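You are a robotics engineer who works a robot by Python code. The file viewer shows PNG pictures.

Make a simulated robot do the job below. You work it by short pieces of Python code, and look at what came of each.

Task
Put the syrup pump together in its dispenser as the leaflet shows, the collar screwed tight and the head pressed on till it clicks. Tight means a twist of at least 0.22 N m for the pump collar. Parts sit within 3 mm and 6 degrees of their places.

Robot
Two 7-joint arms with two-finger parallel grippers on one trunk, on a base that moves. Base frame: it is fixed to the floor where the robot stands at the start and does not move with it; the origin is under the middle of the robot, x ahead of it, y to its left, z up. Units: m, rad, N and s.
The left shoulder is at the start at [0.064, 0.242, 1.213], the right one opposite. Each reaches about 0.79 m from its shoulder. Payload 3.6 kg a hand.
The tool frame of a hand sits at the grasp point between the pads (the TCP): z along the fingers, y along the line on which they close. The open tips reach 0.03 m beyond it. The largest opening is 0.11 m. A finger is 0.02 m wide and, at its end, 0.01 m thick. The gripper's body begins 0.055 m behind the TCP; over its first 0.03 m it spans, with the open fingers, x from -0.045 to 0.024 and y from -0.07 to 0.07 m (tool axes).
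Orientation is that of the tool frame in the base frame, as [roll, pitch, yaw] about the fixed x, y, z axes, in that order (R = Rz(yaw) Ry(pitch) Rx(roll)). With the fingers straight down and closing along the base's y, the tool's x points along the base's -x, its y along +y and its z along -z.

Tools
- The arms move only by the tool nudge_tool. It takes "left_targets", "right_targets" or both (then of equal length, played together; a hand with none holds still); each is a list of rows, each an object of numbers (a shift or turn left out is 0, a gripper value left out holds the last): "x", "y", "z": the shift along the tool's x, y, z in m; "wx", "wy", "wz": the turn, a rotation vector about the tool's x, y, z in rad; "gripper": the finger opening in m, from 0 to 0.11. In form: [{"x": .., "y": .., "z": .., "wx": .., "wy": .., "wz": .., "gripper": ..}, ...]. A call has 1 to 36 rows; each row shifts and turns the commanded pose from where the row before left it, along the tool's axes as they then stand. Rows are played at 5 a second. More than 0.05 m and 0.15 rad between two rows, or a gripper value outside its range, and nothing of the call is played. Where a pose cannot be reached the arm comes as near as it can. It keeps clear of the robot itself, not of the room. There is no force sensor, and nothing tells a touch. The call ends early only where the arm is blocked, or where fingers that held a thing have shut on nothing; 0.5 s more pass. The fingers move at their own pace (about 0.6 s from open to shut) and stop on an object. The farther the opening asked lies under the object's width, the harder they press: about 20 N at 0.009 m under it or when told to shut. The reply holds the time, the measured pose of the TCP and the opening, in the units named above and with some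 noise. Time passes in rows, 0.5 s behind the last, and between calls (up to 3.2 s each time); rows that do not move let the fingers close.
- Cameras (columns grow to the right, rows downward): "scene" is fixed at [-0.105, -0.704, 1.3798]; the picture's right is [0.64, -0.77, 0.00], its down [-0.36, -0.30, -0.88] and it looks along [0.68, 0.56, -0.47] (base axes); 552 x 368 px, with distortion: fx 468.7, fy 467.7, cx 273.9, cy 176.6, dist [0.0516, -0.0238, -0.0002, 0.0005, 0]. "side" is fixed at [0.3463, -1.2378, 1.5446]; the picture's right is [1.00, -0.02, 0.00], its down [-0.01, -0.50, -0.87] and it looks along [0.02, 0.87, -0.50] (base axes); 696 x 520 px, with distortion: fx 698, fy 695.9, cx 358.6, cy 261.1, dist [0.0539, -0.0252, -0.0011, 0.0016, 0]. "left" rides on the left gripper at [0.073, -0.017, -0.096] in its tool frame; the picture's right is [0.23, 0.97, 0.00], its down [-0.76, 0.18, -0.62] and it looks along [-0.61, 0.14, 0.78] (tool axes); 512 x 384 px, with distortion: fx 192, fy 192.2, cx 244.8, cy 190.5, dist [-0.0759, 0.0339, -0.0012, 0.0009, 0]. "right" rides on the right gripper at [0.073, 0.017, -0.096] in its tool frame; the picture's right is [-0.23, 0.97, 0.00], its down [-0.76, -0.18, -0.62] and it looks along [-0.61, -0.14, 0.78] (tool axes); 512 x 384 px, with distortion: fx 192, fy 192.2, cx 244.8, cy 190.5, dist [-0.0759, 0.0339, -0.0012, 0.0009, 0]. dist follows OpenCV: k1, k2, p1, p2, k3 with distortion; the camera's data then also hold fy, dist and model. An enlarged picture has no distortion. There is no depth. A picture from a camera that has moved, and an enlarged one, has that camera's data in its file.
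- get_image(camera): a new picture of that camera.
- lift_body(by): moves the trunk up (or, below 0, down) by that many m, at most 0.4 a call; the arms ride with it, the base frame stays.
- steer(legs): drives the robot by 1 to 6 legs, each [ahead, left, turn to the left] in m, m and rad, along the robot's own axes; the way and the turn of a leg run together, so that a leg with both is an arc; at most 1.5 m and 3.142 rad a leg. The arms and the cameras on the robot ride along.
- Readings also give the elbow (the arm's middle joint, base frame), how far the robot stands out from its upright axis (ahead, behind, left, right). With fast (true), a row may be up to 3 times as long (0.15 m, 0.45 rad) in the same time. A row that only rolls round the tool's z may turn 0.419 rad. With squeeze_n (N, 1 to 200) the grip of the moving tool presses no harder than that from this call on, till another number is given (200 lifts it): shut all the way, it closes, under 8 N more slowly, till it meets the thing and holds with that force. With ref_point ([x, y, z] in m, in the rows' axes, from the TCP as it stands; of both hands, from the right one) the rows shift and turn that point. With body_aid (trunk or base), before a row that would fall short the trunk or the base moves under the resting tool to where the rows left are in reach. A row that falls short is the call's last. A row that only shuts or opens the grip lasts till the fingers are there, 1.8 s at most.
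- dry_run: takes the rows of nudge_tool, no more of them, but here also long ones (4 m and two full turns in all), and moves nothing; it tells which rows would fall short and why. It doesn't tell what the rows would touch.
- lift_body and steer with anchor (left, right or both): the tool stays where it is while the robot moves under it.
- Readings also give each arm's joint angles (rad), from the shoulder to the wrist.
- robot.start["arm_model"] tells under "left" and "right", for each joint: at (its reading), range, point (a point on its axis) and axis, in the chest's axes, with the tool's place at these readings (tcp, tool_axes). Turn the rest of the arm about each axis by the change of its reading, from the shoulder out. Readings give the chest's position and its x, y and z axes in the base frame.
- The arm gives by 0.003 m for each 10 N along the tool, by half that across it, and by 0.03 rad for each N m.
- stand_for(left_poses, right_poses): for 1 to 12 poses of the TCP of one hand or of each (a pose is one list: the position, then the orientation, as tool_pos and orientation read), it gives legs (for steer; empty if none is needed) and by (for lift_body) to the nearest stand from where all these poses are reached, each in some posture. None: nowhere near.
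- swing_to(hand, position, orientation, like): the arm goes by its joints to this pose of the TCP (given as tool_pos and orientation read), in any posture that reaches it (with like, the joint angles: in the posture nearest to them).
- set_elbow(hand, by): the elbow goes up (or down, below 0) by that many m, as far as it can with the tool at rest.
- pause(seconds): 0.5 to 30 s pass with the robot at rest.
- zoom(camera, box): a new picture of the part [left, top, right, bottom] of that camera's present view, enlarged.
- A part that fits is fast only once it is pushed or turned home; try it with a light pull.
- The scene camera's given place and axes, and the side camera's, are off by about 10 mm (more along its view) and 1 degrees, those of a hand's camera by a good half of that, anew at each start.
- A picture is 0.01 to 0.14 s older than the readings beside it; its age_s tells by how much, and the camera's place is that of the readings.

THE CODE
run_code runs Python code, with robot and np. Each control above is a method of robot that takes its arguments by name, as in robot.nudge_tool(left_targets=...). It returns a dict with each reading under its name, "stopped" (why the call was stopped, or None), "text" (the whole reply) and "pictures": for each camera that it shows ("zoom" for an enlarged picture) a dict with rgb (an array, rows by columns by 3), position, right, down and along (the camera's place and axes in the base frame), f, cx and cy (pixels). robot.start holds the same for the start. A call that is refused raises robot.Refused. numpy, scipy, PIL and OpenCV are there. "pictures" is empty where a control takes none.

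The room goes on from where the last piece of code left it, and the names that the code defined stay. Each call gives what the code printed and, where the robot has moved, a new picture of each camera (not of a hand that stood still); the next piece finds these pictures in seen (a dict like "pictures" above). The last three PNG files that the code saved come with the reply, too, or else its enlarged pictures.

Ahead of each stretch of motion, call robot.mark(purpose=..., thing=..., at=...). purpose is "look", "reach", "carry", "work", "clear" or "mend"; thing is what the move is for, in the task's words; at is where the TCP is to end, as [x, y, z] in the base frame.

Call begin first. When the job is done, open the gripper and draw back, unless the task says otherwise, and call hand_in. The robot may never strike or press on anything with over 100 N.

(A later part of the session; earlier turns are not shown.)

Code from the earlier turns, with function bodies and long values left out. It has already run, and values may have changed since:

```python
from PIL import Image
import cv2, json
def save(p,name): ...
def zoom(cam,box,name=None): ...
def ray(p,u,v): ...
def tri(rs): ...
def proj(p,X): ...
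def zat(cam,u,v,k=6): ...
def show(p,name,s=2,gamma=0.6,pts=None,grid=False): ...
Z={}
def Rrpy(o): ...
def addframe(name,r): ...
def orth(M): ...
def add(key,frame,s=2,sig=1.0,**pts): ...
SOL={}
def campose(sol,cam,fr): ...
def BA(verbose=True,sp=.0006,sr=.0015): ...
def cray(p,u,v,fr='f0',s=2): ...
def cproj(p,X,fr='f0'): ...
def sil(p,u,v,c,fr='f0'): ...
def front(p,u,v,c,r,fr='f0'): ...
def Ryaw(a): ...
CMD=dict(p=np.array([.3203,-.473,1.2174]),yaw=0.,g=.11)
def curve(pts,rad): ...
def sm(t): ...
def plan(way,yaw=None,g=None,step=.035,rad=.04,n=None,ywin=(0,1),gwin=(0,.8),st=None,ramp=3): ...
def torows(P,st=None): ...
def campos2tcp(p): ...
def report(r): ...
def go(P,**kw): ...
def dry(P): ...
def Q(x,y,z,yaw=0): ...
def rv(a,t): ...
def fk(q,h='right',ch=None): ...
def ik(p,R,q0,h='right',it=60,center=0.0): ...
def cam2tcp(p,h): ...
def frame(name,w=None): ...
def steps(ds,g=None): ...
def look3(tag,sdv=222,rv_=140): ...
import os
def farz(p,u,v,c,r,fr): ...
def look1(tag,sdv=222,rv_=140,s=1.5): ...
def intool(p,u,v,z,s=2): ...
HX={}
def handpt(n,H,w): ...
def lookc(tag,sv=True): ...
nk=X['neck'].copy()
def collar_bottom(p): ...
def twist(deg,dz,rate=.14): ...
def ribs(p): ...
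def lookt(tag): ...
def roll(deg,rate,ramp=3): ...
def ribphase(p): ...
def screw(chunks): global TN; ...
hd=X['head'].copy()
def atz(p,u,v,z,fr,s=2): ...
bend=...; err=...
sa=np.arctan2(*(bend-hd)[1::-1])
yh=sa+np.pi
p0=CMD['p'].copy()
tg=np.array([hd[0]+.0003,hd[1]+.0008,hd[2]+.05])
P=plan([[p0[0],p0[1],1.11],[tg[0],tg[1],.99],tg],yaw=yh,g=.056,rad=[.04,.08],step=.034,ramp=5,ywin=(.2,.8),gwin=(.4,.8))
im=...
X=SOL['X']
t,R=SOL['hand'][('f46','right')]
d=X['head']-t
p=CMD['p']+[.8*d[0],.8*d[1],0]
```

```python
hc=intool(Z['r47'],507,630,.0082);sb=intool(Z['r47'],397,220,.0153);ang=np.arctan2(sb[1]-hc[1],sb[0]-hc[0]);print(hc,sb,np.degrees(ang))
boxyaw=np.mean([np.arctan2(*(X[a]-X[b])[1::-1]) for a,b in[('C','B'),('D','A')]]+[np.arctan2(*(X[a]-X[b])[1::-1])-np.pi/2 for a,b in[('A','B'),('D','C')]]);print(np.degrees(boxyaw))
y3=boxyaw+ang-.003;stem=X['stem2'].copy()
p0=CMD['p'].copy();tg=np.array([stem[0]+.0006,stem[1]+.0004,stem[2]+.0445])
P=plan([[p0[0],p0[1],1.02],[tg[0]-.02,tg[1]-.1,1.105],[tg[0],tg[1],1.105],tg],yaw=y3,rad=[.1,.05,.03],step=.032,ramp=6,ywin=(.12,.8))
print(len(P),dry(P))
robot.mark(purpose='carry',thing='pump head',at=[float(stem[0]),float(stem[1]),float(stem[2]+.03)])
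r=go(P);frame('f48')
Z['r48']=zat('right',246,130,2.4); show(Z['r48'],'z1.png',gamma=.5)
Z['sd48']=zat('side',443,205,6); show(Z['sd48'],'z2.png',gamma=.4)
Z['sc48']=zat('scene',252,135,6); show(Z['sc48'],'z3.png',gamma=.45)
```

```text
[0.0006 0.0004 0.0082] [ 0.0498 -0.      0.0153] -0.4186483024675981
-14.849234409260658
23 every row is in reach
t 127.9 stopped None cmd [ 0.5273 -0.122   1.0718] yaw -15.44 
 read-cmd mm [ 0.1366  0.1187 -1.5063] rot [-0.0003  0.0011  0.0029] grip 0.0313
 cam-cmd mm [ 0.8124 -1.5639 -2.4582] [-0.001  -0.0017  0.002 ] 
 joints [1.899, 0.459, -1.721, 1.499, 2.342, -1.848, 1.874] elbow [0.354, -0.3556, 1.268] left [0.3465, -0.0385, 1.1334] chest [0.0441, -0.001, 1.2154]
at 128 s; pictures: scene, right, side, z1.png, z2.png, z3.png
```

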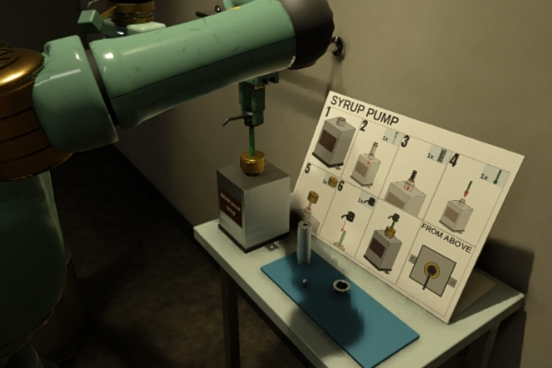

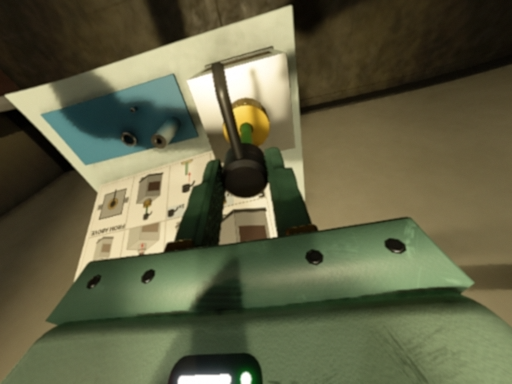

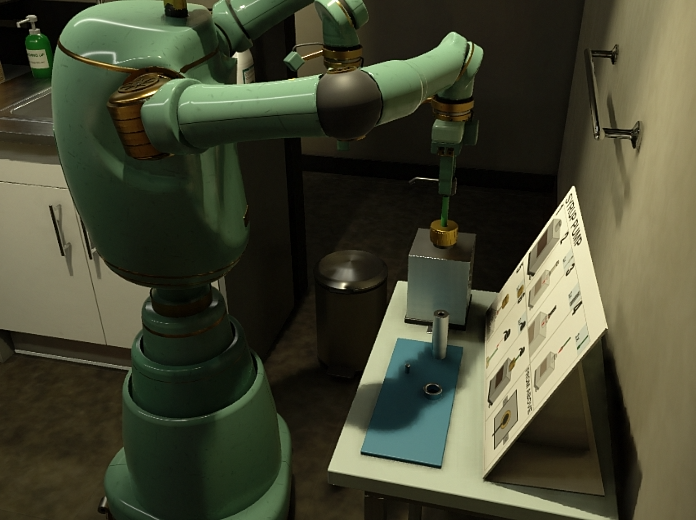

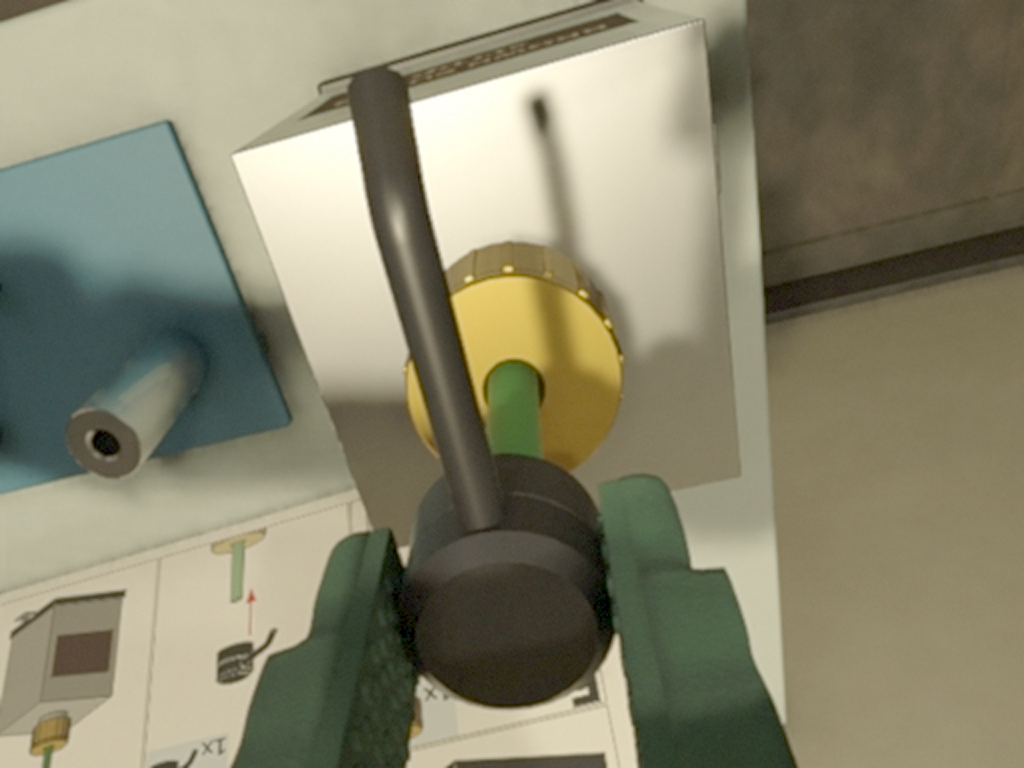

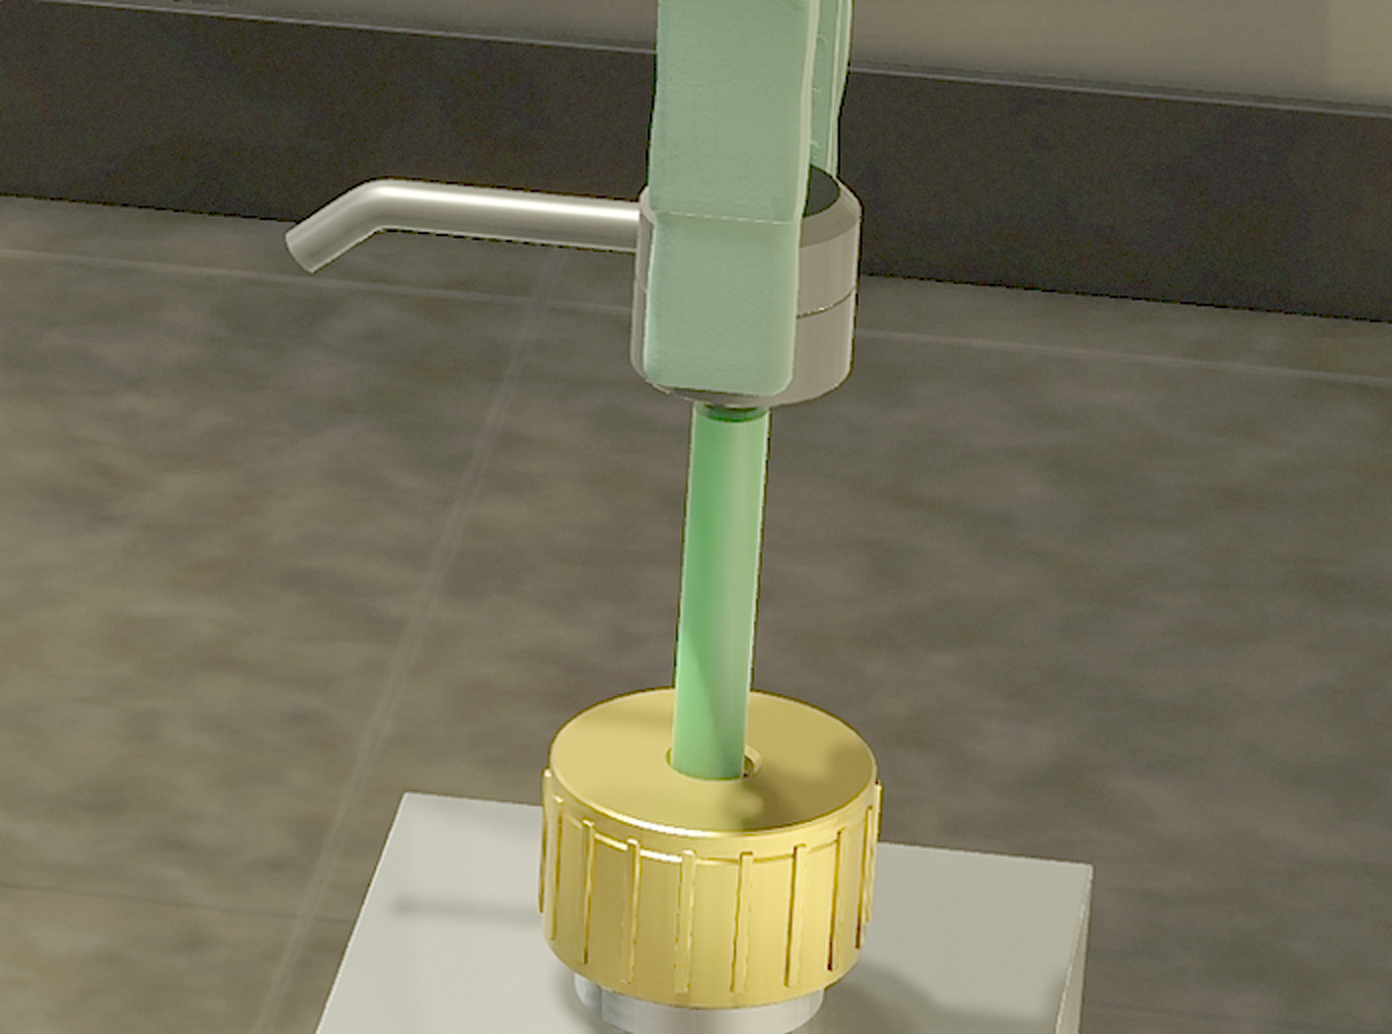

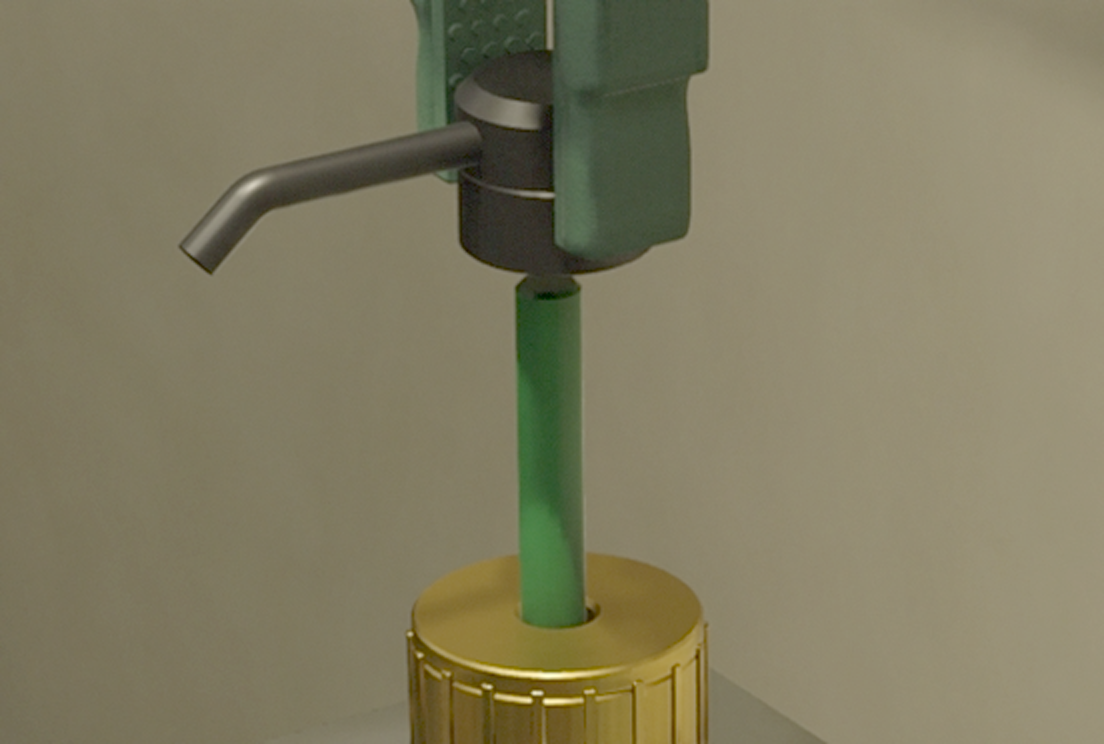

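```python
p=Z['sd48'];print('side head',sil(p,630,352,stem),sil(p,851,358,stem),sil(p,638,212,stem),sil(p,862,212,stem),'stem',sil(p,692,412,stem),sil(p,770,414,stem),'bottom',front(p,740,407,stem+[.001,0,0],.016))
p=Z['sc48'];print('scene head',sil(p,459,233,stem),sil(p,454,100,stem),'stem',sil(p,515,295,stem),sil(p,582,295,stem),front(p,555,275,stem,.016))
HX['hhd']=intool(Z['r48'],507,634,.0082);print(HX['hhd'])
add('r48','f48',B=(233,154),A=(703,20),D=(740,475),M1=(169,121,2),M2=(291,424,3))
BA(False,sp=.0009,sr=.001);X=SOL['X']
t,R=SOL['hand'][('f48','right')];print(t-CMD['p'],'bottom-stem',t+R@(HX['hhd']+[0,0,.0283])-X['stem2'])
tip,e=tri([cray(Z['sd48'],299,253),cray(Z['sc48'],196,260)]);print(tip,e,np.degrees(np.arctan2(*(tip-t-R@HX['hhd'])[1::-1])))
```

```text
side head (-15.17, 1.0343) (17.2, 1.0351) (-15.15, 1.0567) (17.3, 1.0584) stem (-5.55, 1.025) (5.92, 1.0253) bottom 1.0334
scene head (-14.28, 1.0361) (-14.56, 1.0588) stem (-5.43, 1.0251) (5.47, 1.025) 1.0349
[0.0006 0.0003 0.0082]
rms 0.49085955820511096
  out sc_mat M2 [-3.8749 -3.0511]
[-0.0005 -0.0015 -0.0012] bottom-stem [-0.0005 -0.0007  0.0069]
[ 0.4637 -0.1066  1.0453] [0.5, 0.5] 165.2524911064018
at 128 s; pictures: none, as the robot has not moved
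```

```python
def lookh(tag):
    frame('f'+tag)
    Z['sd'+tag]=zat('side',443,205,6);Z['sc'+tag]=zat('scene',252,135,6);Z['r'+tag]=zat('right',246,160,4)
    im=np.hstack([show(Z['sd'+tag],None,s=1,gamma=.4)[60:432,270:470],show(Z['sc'+tag],None,s=1,gamma=.45)[:372,180:380],show(Z['r'+tag],None,s=1,gamma=.45)[:372,120:390]])
    Image.fromarray(cv2.resize(im,None,fx=2,fy=2,interpolation=cv2.INTER_CUBIC)).save('h%s.png'%tag)
r=go(steps([(-.4,.9,-2.2),(-.2,.5,-2.2)]));lookh('49')
```

```text
t 128.6 stopped None cmd [ 0.5267 -0.1206  1.0674] yaw -15.44 
 read-cmd mm [-0.6634 -0.5813 -1.0063] rot [-0.0003  0.0011  0.0029] grip 0.0313
 cam-cmd mm [ 0.1954 -1.8642 -0.1813] [ 0.0007 -0.0007  0.0042] 
 joints [1.892, 0.456, -1.723, 1.501, 2.332, -1.84, 1.876] elbow [0.3542, -0.3533, 1.2658] left [0.3465, -0.0385, 1.1334] chest [0.0441, -0.0011, 1.2154]
at 129 s; pictures: scene, right, side, h49.png
```

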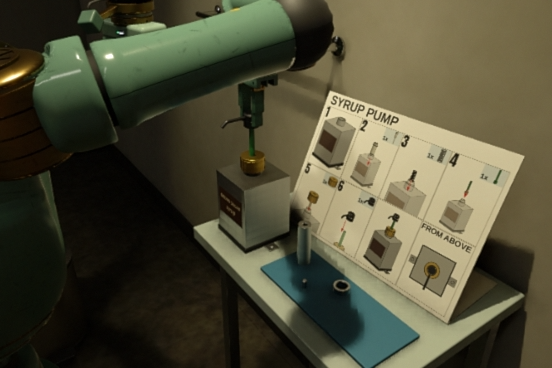

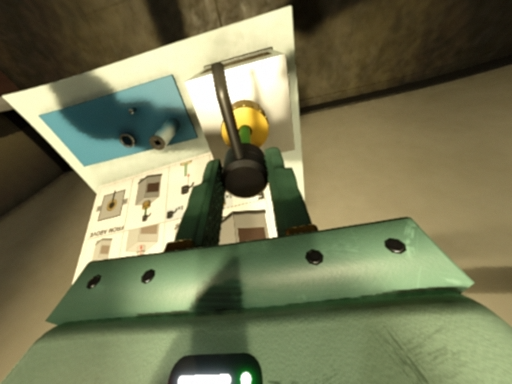

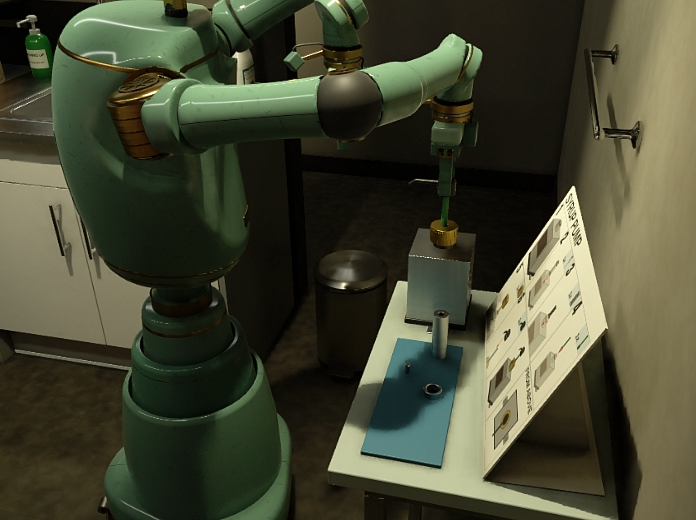

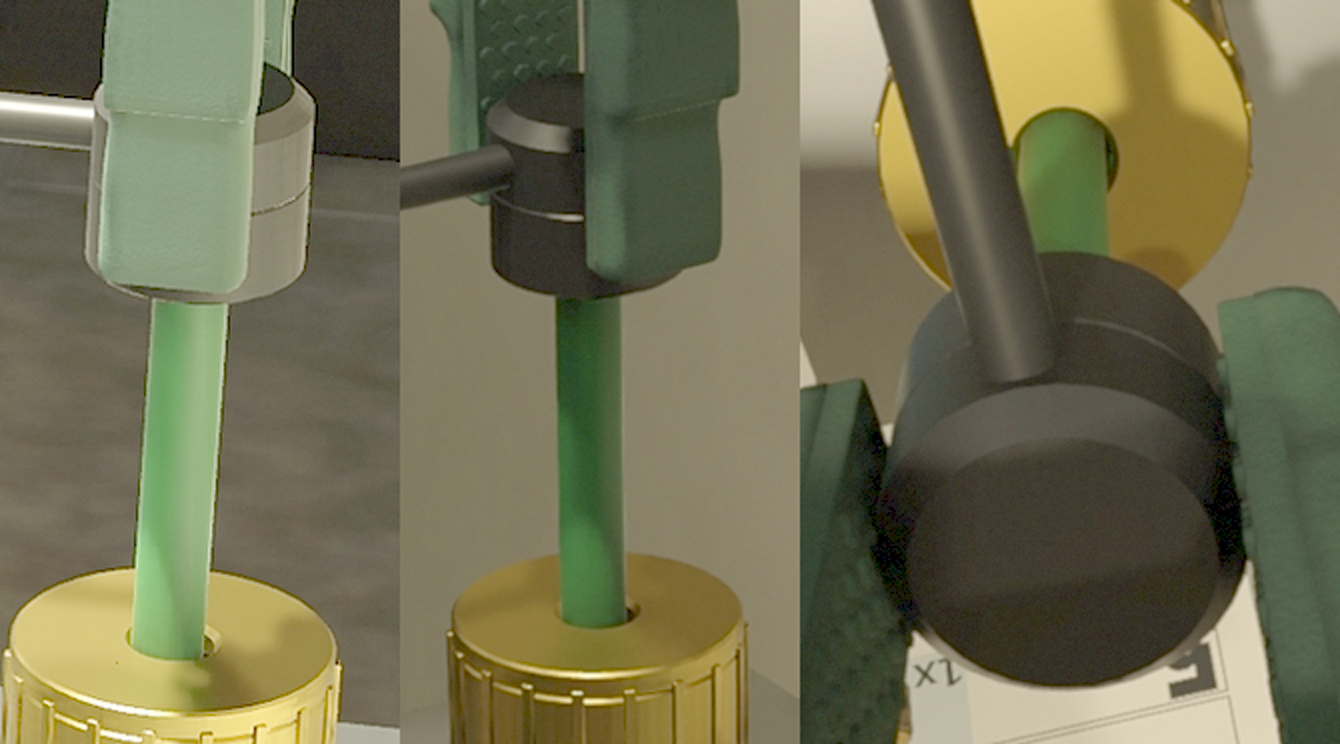

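```python
def headz(tag):
    im=np.asarray(Z['sc'+tag]['rgb']).astype(float)[:,268:282].mean(1)
    g=(im[:,1]-im[:,0])/(im[:,1]+im[:,0]+4);v=np.arange(125,280);d=g[v+1]+g[v+2]-g[v-1]-g[v-2];k=np.argmax(d);w=np.clip(d[k-2:k+3],0,None);vv=(v[k-2:k+3]*w).sum()/w.sum()
    return front(Z['sc'+tag],550,(vv+.5)*2-.5,stem,.016)
h0=headz('49');c0=CMD['p'][2];print(h0)
robot.mark(purpose='work',thing='pump head',at=[float(stem[0]),float(stem[1]),float(stem[2]+.0225)])
r=go(steps([(-.3,0,-1.8),(0,0,-2),(0,0,-2),(0,0,-2),(0,0,-2)]));lookh('50');print('head bottom',headz('50'),'sank',h0-headz('50'),'cmd',c0-CMD['p'][2])
```

```text
1.0308
t 130.0 stopped None cmd [ 0.5264 -0.1206  1.0576] yaw -15.44 
 read-cmd mm [-2.9634  0.3187  0.4937] rot [ 0.0013 -0.0014  0.0009] grip 0.0313
 cam-cmd mm [-1.1017  0.5404  0.7313] [ 0.0005 -0.0039  0.0014] 
 joints [1.874, 0.457, -1.724, 1.511, 2.309, -1.822, 1.878] elbow [0.3526, -0.3548, 1.263] left [0.3463, -0.0385, 1.1334] chest [0.0439, -0.0011, 1.2154]
head bottom 1.0218 sank 0.008999999999999897 cmd 0.009800000000000031
at 130 s; pictures: scene, right, side, h50.png
```

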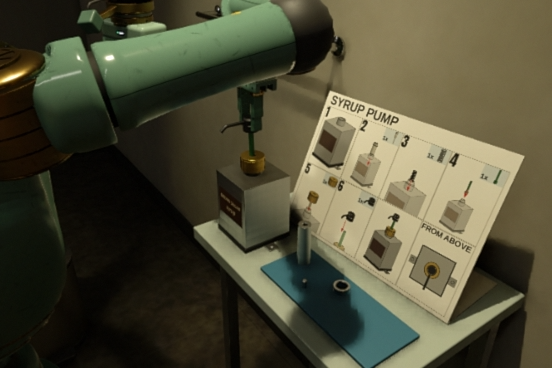

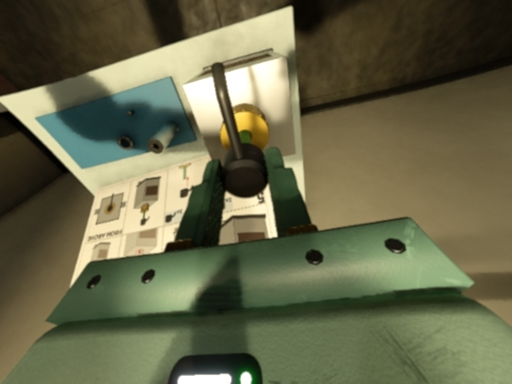

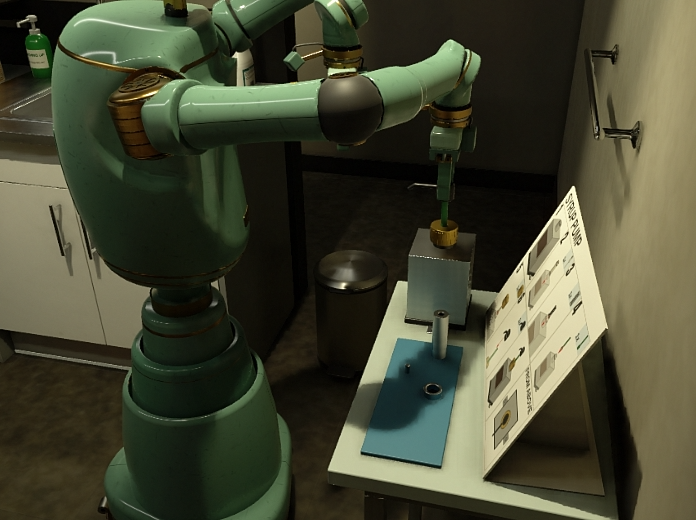

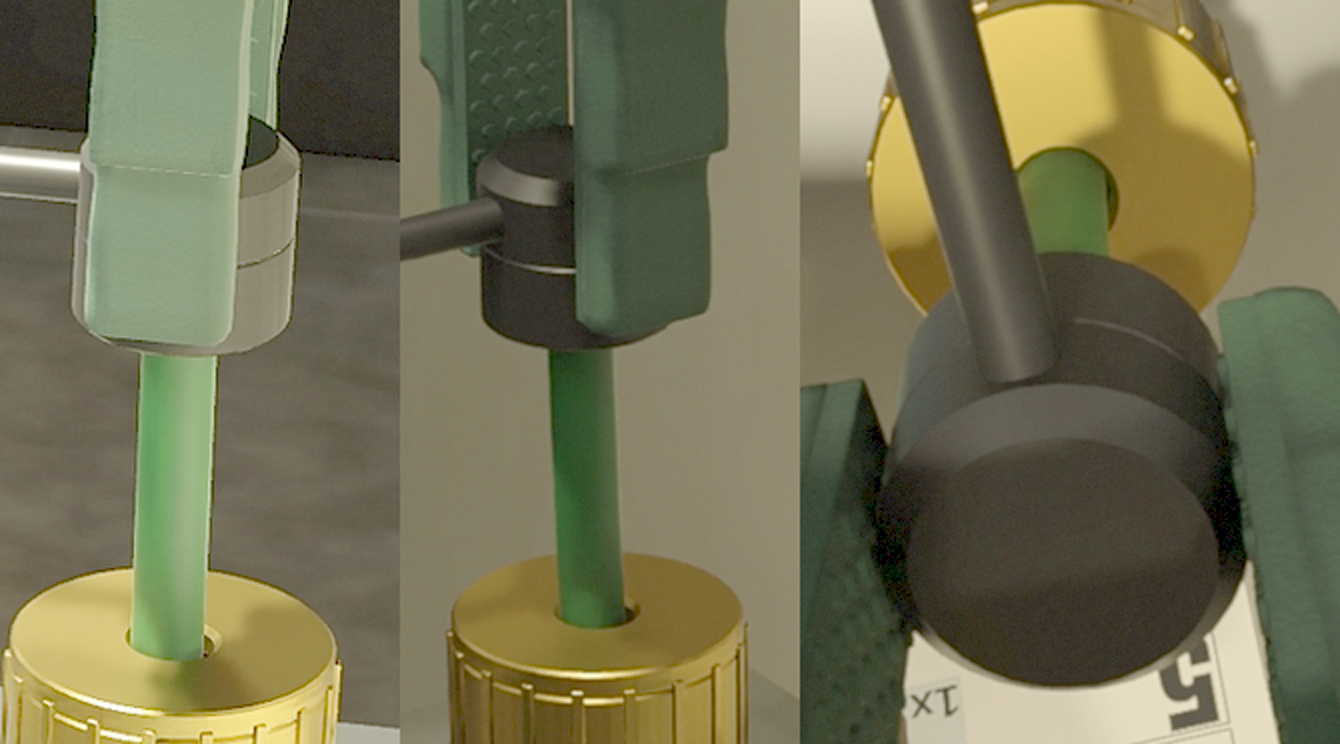

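```python
r=go(steps([(.8,-.2,-2),(.7,-.1,-2.5),(0,0,-2.5),(0,0,-2.5),(0,0,-2)]));lookh('51');print('head bottom',headz('51'),'sank',h0-headz('51'),'cmd',c0-CMD['p'][2])
```

```text
t 131.4 stopped None cmd [ 0.5279 -0.1209  1.0461] yaw -15.44 
 read-cmd mm [-0.3634  1.9187  2.8937] rot [ 0.0005 -0.0043 -0.0001] grip 0.0313
 cam-cmd mm [-0.0495  0.3949  3.11  ] [ 0.0017 -0.0042  0.002 ] 
 joints [1.855, 0.452, -1.724, 1.499, 2.286, -1.808, 1.866] elbow [0.3545, -0.3545, 1.2522] left [0.346, -0.0379, 1.1356] chest [0.0441, 0.0004, 1.2148]
head bottom 1.0145 sank 0.01629999999999998 cmd 0.021299999999999875
at 131 s; pictures: scene, right, side, h51.png
```

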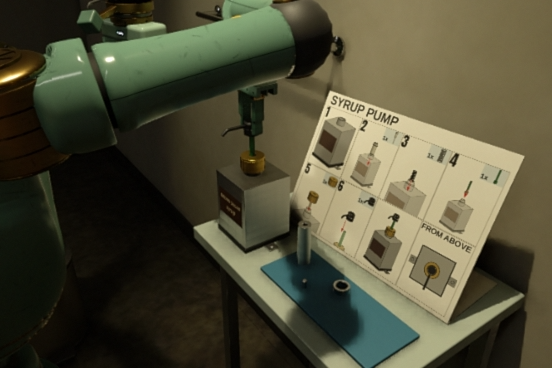

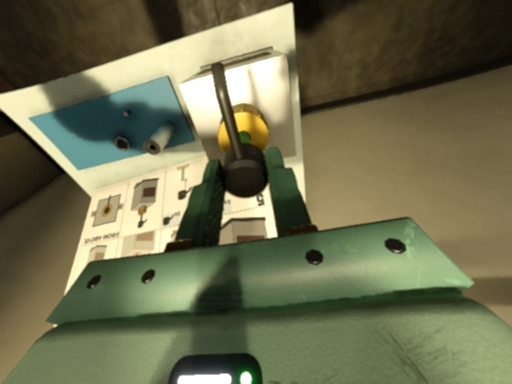

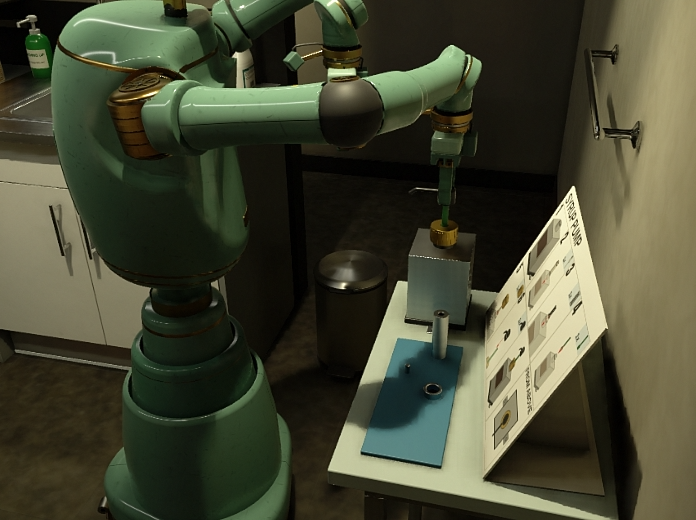

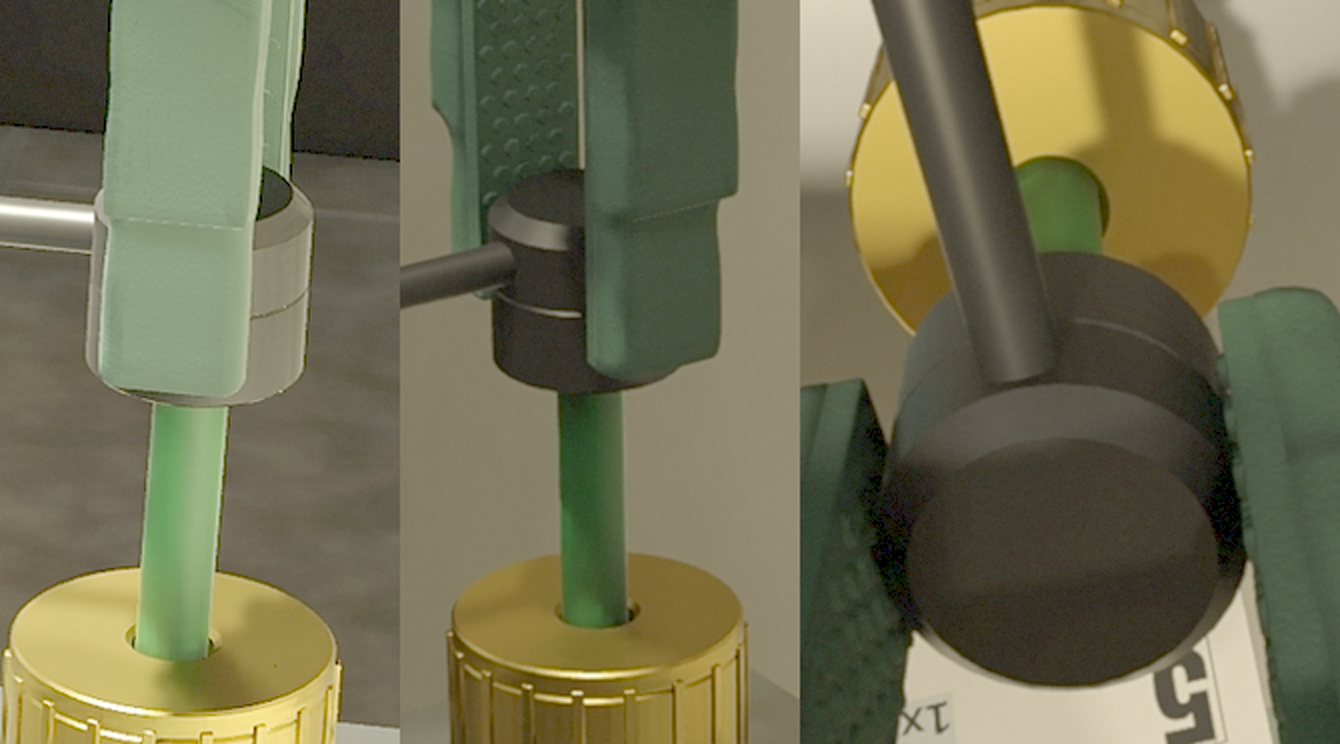

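```python
r=go(steps([(-.4,-.4,-1.5),(-.3,-.3,-1.5),(0,0,-1.2)]));lookh('52');print('head bottom',headz('52'),'sank',h0-headz('52'),'cmd',c0-CMD['p'][2])
```

```text
t 132.1 stopped None cmd [ 0.5272 -0.1216  1.0419] yaw -15.44 
 read-cmd mm [-1.1634  0.1187  7.3937] rot [ 0.0031 -0.006   0.0009] grip 0.0313
 cam-cmd mm [0.0886 0.2395 6.8153] [ 0.004  -0.0055  0.0024] 
 joints [1.854, 0.457, -1.724, 1.504, 2.279, -1.803, 1.864] elbow [0.3548, -0.3571, 1.2561] left [0.3456, -0.0376, 1.1359] chest [0.0436, 0.0006, 1.215]
head bottom 1.0134 sank 0.01739999999999986 cmd 0.025500000000000078
at 132 s; pictures: scene, side, h52.png
```

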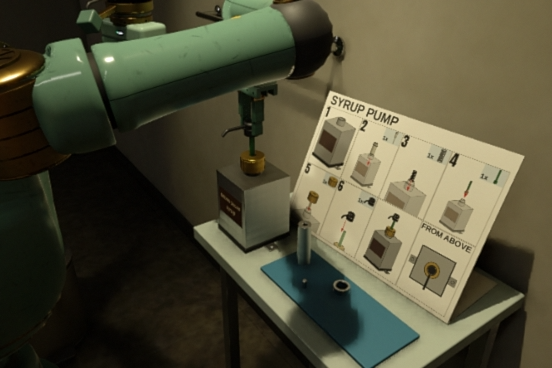

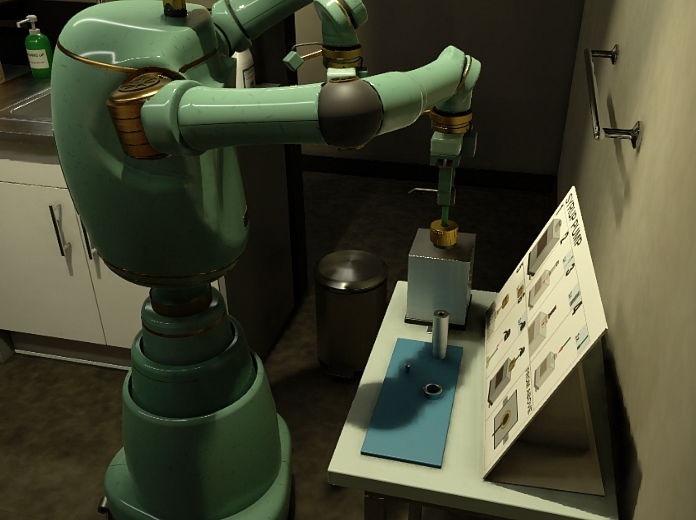

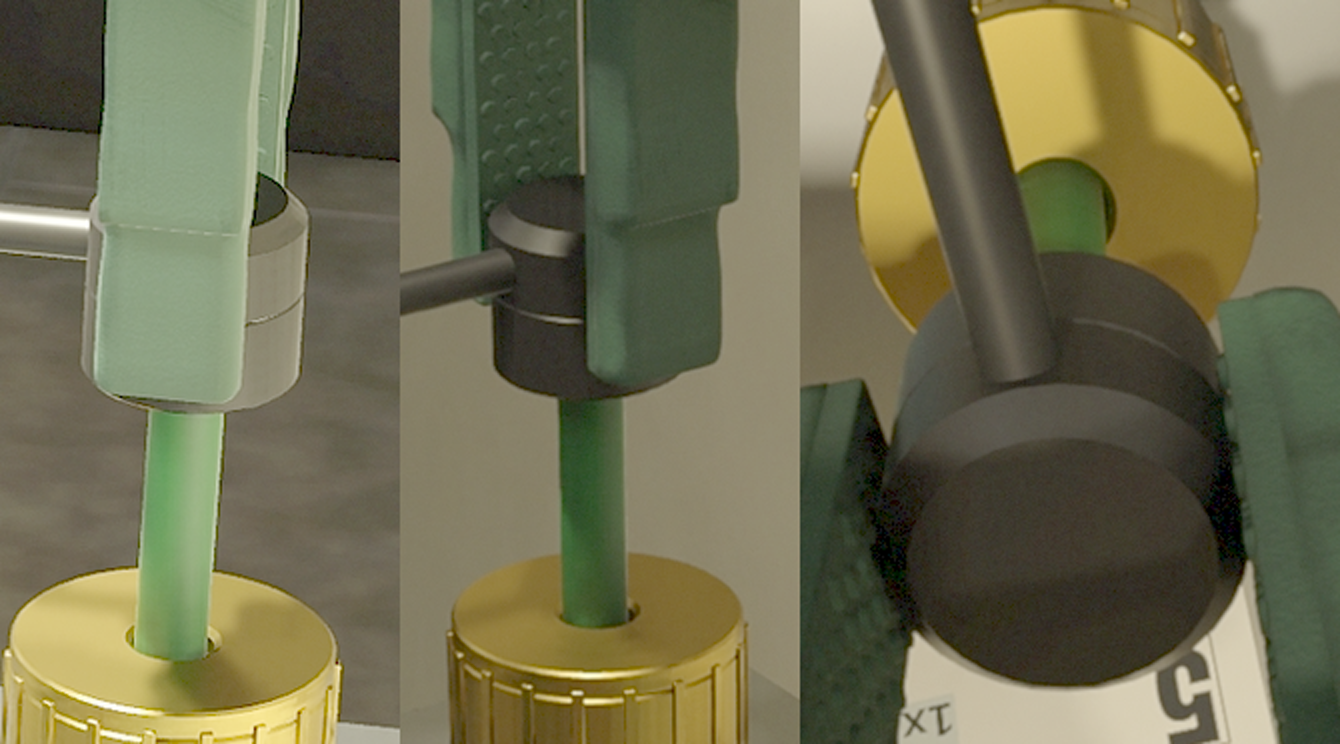

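```python
r=go(steps([(0,0,-1.6),(0,0,-1.4)]));lookh('53');print('head bottom',headz('53'),'sank',h0-headz('53'),'cmd',c0-CMD['p'][2])
```

```text
t 133.0 stopped None cmd [ 0.5272 -0.1216  1.0389] yaw -15.44 
 read-cmd mm [-1.4634  1.0187  8.5937] rot [ 0.0026 -0.008   0.0009] grip 0.0314
 cam-cmd mm [-0.1186  0.8356  7.5508] [ 0.0045 -0.0078  0.0017] 
 joints [1.848, 0.459, -1.724, 1.508, 2.272, -1.799, 1.862] elbow [0.3529, -0.3519, 1.2537] left [0.345, -0.0396, 1.1361] chest [0.0431, 0.0008, 1.2156]
head bottom 1.0128 sank 0.018000000000000016 cmd 0.028500000000000192
at 133 s; pictures: scene, side, h53.png
```

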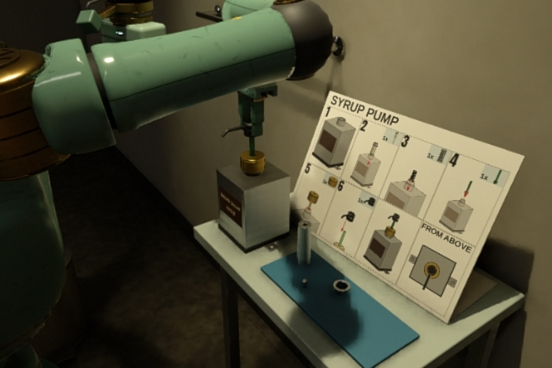

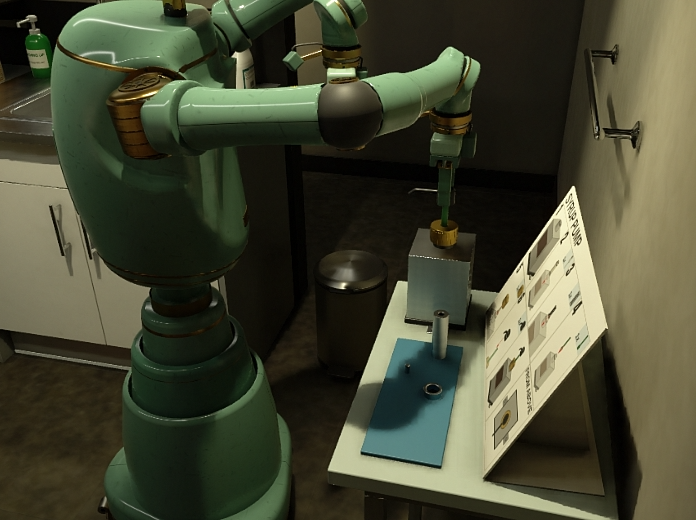

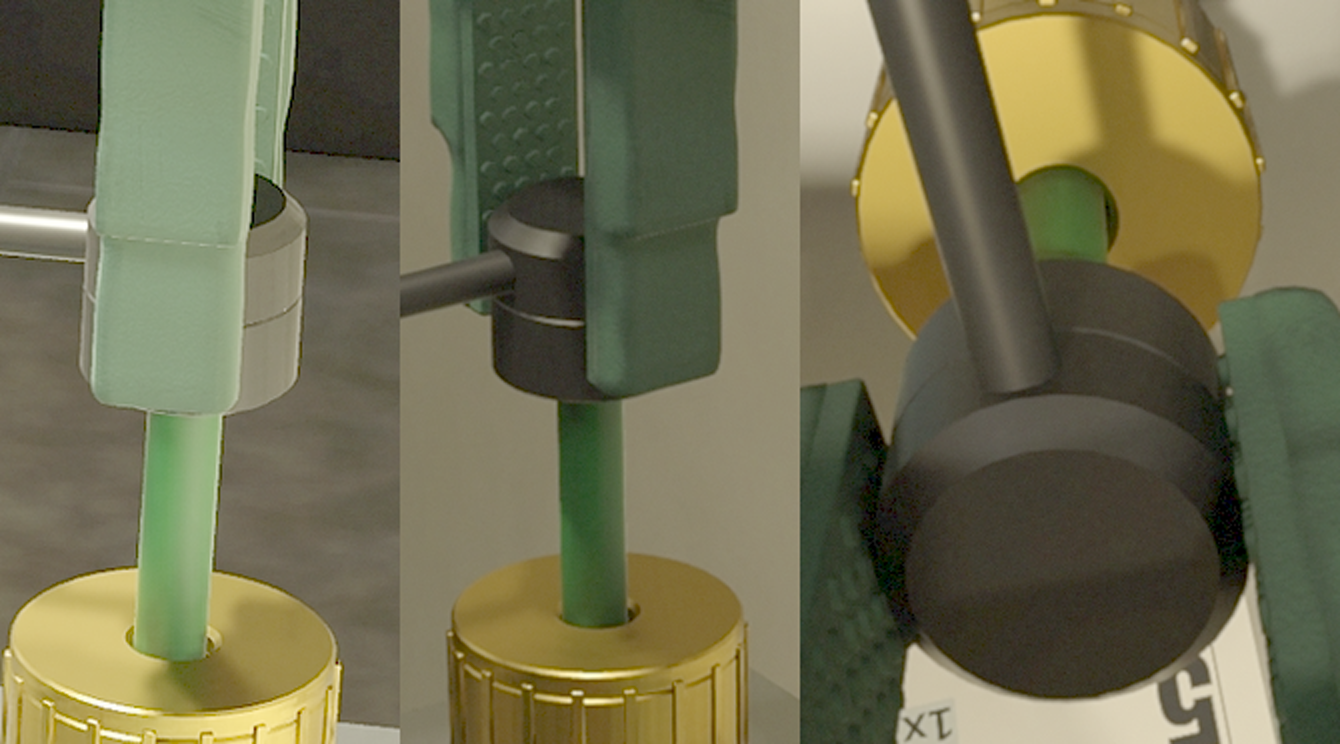

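```python
r=go(steps([(0,0,3),(0,0,4.5),(0,0,4.5),(0,0,2.6)]));lookh('54');h1=headz('54');c1=CMD['p'][2];print('head bottom',h1,'cmd',c1,'cmd-head',c1-h1,'free value',c0-h0-.0016)
r=go(steps([(0,0,1.7),(0,0,1.7),(0,0,1.4)]));lookh('55');h2=headz('55');print('head bottom',h2,'rose',h2-h1,'cmd',CMD['p'][2]-c1)
```

```text
t 134.0 stopped None cmd [ 0.5272 -0.1216  1.0535] yaw -15.44 
 read-cmd mm [-0.1634 -0.2813 -1.4063] rot [-0.0011 -0.0018  0.0009] grip 0.0313
 cam-cmd mm [-0.5869  0.1475 -2.3364] [-0.     -0.001   0.0038] 
 joints [1.864, 0.457, -1.726, 1.508, 2.295, -1.813, 1.869] elbow [0.3546, -0.3539, 1.2585] left [0.3467, -0.0384, 1.1355] chest [0.044, 0.0005, 1.2149]
head bottom 1.0179 cmd 1.0535062634237735 cmd-head 0.03560626342377349 free value 0.035006263423774046
t 134.9 stopped None cmd [ 0.5272 -0.1216  1.0583] yaw -15.44 
 read-cmd mm [-0.4634 -1.0813 -5.3063] rot [ 0.0015 -0.0004  0.0019] grip 0.0313
 cam-cmd mm [-0.3339 -0.3241 -4.848 ] [0.0007 0.0003 0.0032] 
 joints [1.869, 0.461, -1.726, 1.511, 2.3, -1.815, 1.871] elbow [0.3544, -0.3564, 1.2569] left [0.3481, -0.0386, 1.1341] chest [0.0464, 0.0001, 1.2147]
head bottom 1.0191 rose 0.0011999999999998678 cmd 0.0048000000000001375
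at 135 s; pictures: scene, right, side, h54.png, h55.png
```

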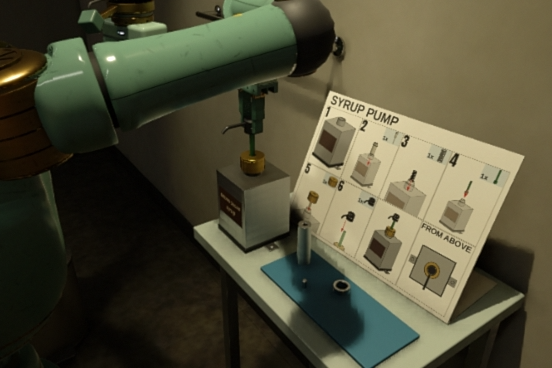

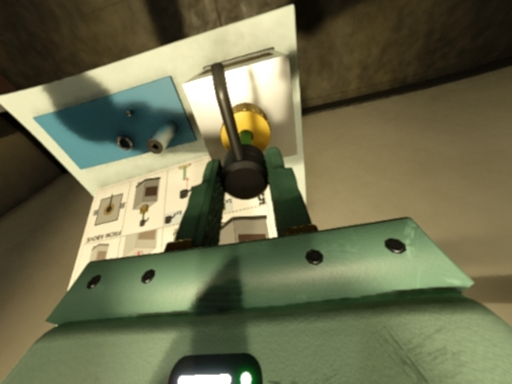

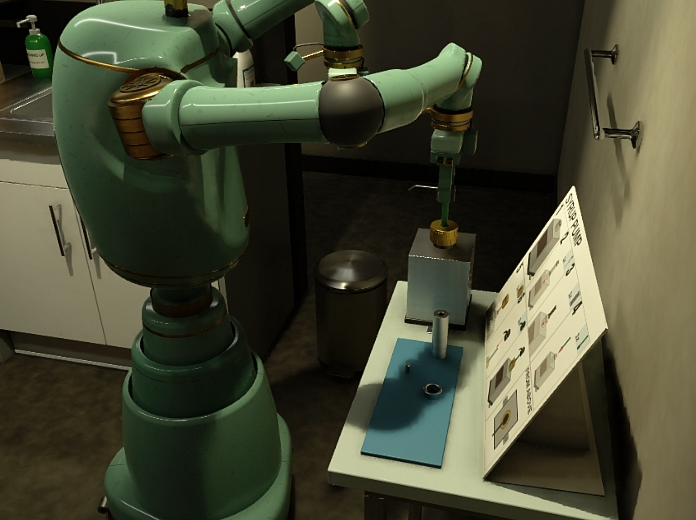

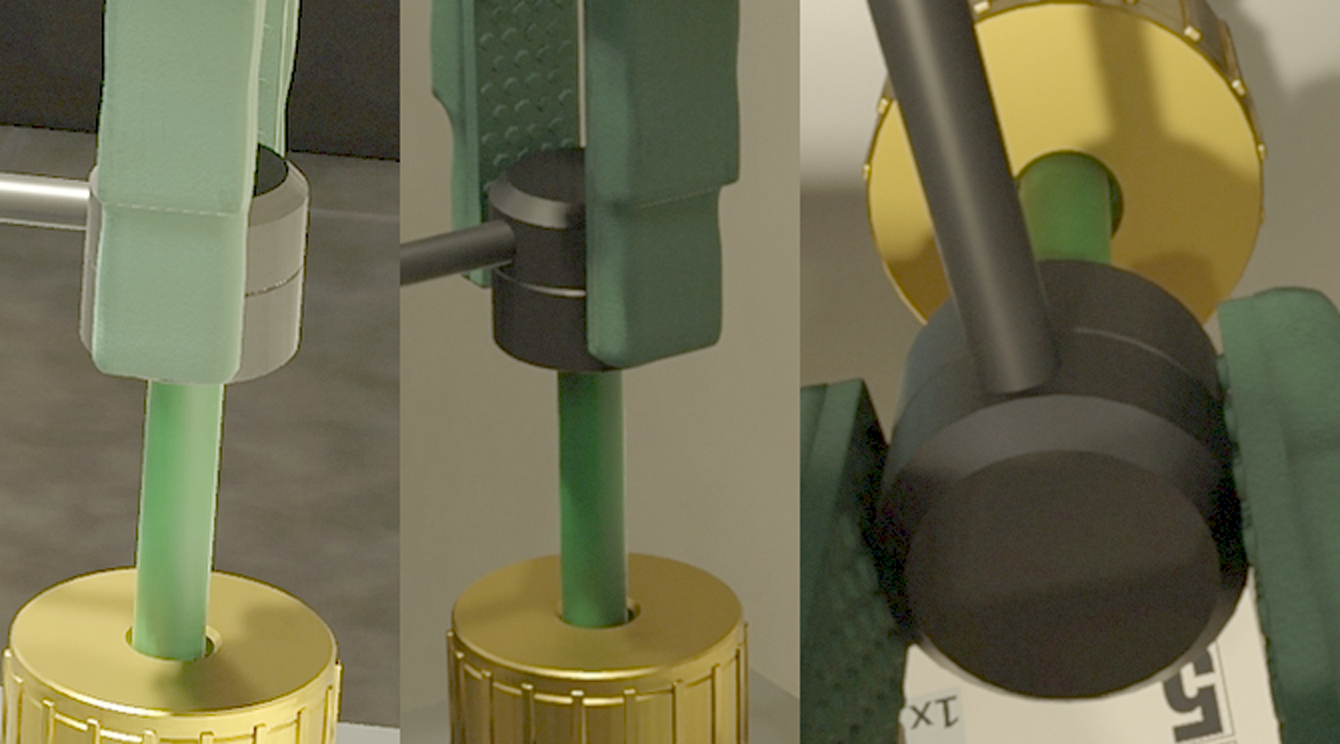

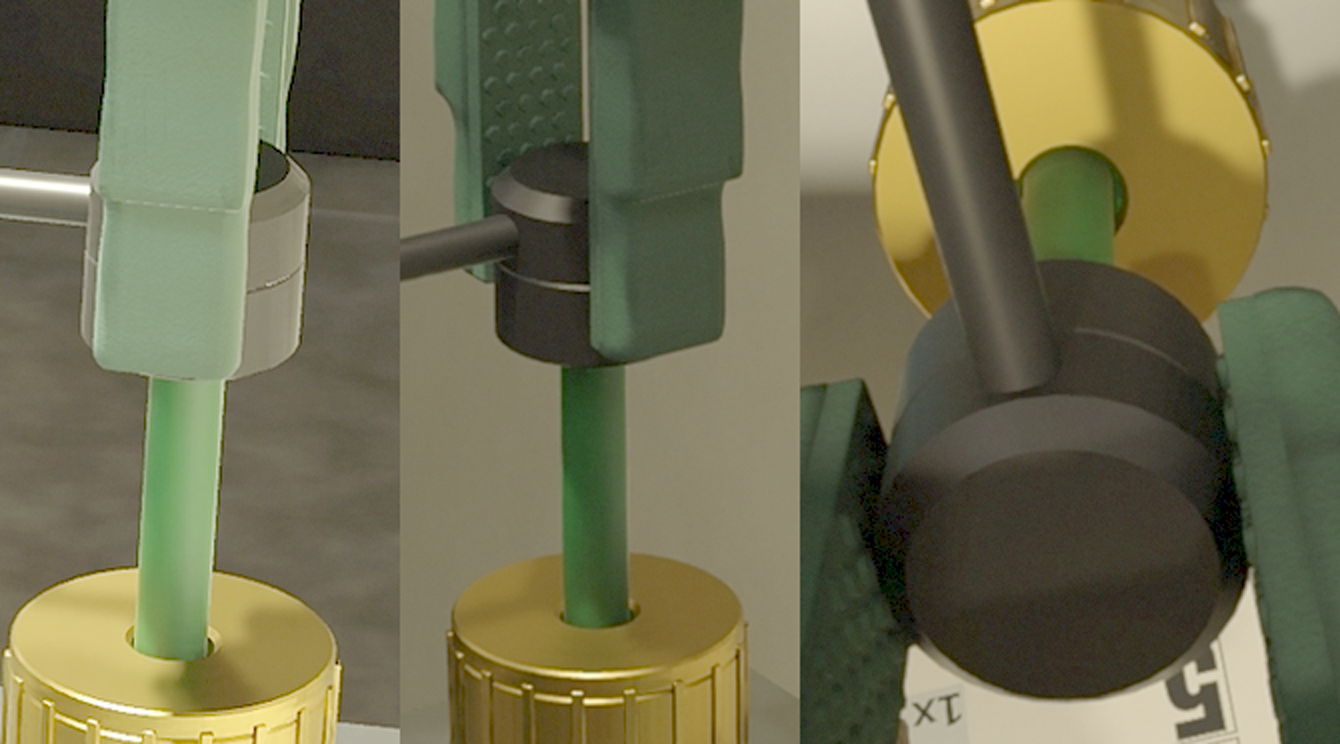

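```python
r=go(steps([(0,0,-3),(0,0,-3.5),(0,0,-2.5),(0,0,-1.5)]));lookh('56');print('head bottom',headz('56'));os.remove('h56.png')
p0=CMD['p'].copy();tg=np.array([.47,-.27,1.17])
robot.mark(purpose='clear',thing='pump head',at=tg.tolist())
r=go([dict(p=p0,yaw=CMD['yaw'],g=.065)])
P=plan([[p0[0],p0[1],1.15],tg],rad=.05,step=.03,ramp=4);print(dry(P))
r=go(P);frame('f57')
Z['sd57']=zat('side',440,218,5.5); show(Z['sd57'],'z1.png',gamma=.45)
Z['sc57']=zat('scene',250,155,4.5); show(Z['sc57'],'z2.png',gamma=.5)
Z['l57']=zat('left',180,190,4); show(Z['l57'],'z3.png',gamma=.5)
```

```text
t 136.0 stopped None cmd [ 0.5272 -0.1216  1.0478] yaw -15.44 
 read-cmd mm [-1.6634  0.3187 -0.1063] rot [ 0.0005 -0.0043  0.0009] grip 0.0313
 cam-cmd mm [-0.4295 -0.2248  1.775 ] [-0.001  -0.0052  0.0026] 
 joints [1.857, 0.459, -1.728, 1.511, 2.285, -1.805, 1.868] elbow [0.3535, -0.3521, 1.2573] left [0.3462, -0.0379, 1.1362] chest [0.0455, 0.0003, 1.2155]
head bottom 1.0148
t 136.6 stopped None cmd [ 0.5272 -0.1216  1.0478] yaw -15.44 
 read-cmd mm [-1.2634 -1.4813 -1.4063] rot [ 0.0005 -0.0043  0.0019] grip 0.0653
 cam-cmd mm [-1.3692 -1.5792 -2.4762] [ 0.0007 -0.0039  0.0023] 
 joints [1.854, 0.461, -1.728, 1.515, 2.279, -1.801, 1.868] elbow [0.3544, -0.3564, 1.2544] left [0.3464, -0.0379, 1.1361] chest [0.0457, 0.0003, 1.2154]
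every row is in reach
t 139.5 stopped None cmd [ 0.47 -0.27  1.17] yaw -15.44 
 read-cmd mm [-1.   0.2 -1.4] rot [ 0.0005 -0.0043  0.0019] grip 0.0653
 cam-cmd mm [-1.6514 -2.0158 -1.1319] [ 0.0011 -0.0032  0.003 ] 
 joints [2.185, 0.89, -1.766, 1.747, 2.621, -2.103, 1.836] elbow [0.2584, -0.4645, 1.3117] left [0.3464, -0.0381, 1.1361] chest [0.0457, 0.0001, 1.2154]
at 140 s; pictures: scene, right, side, z1.png, z2.png, z3.png
```

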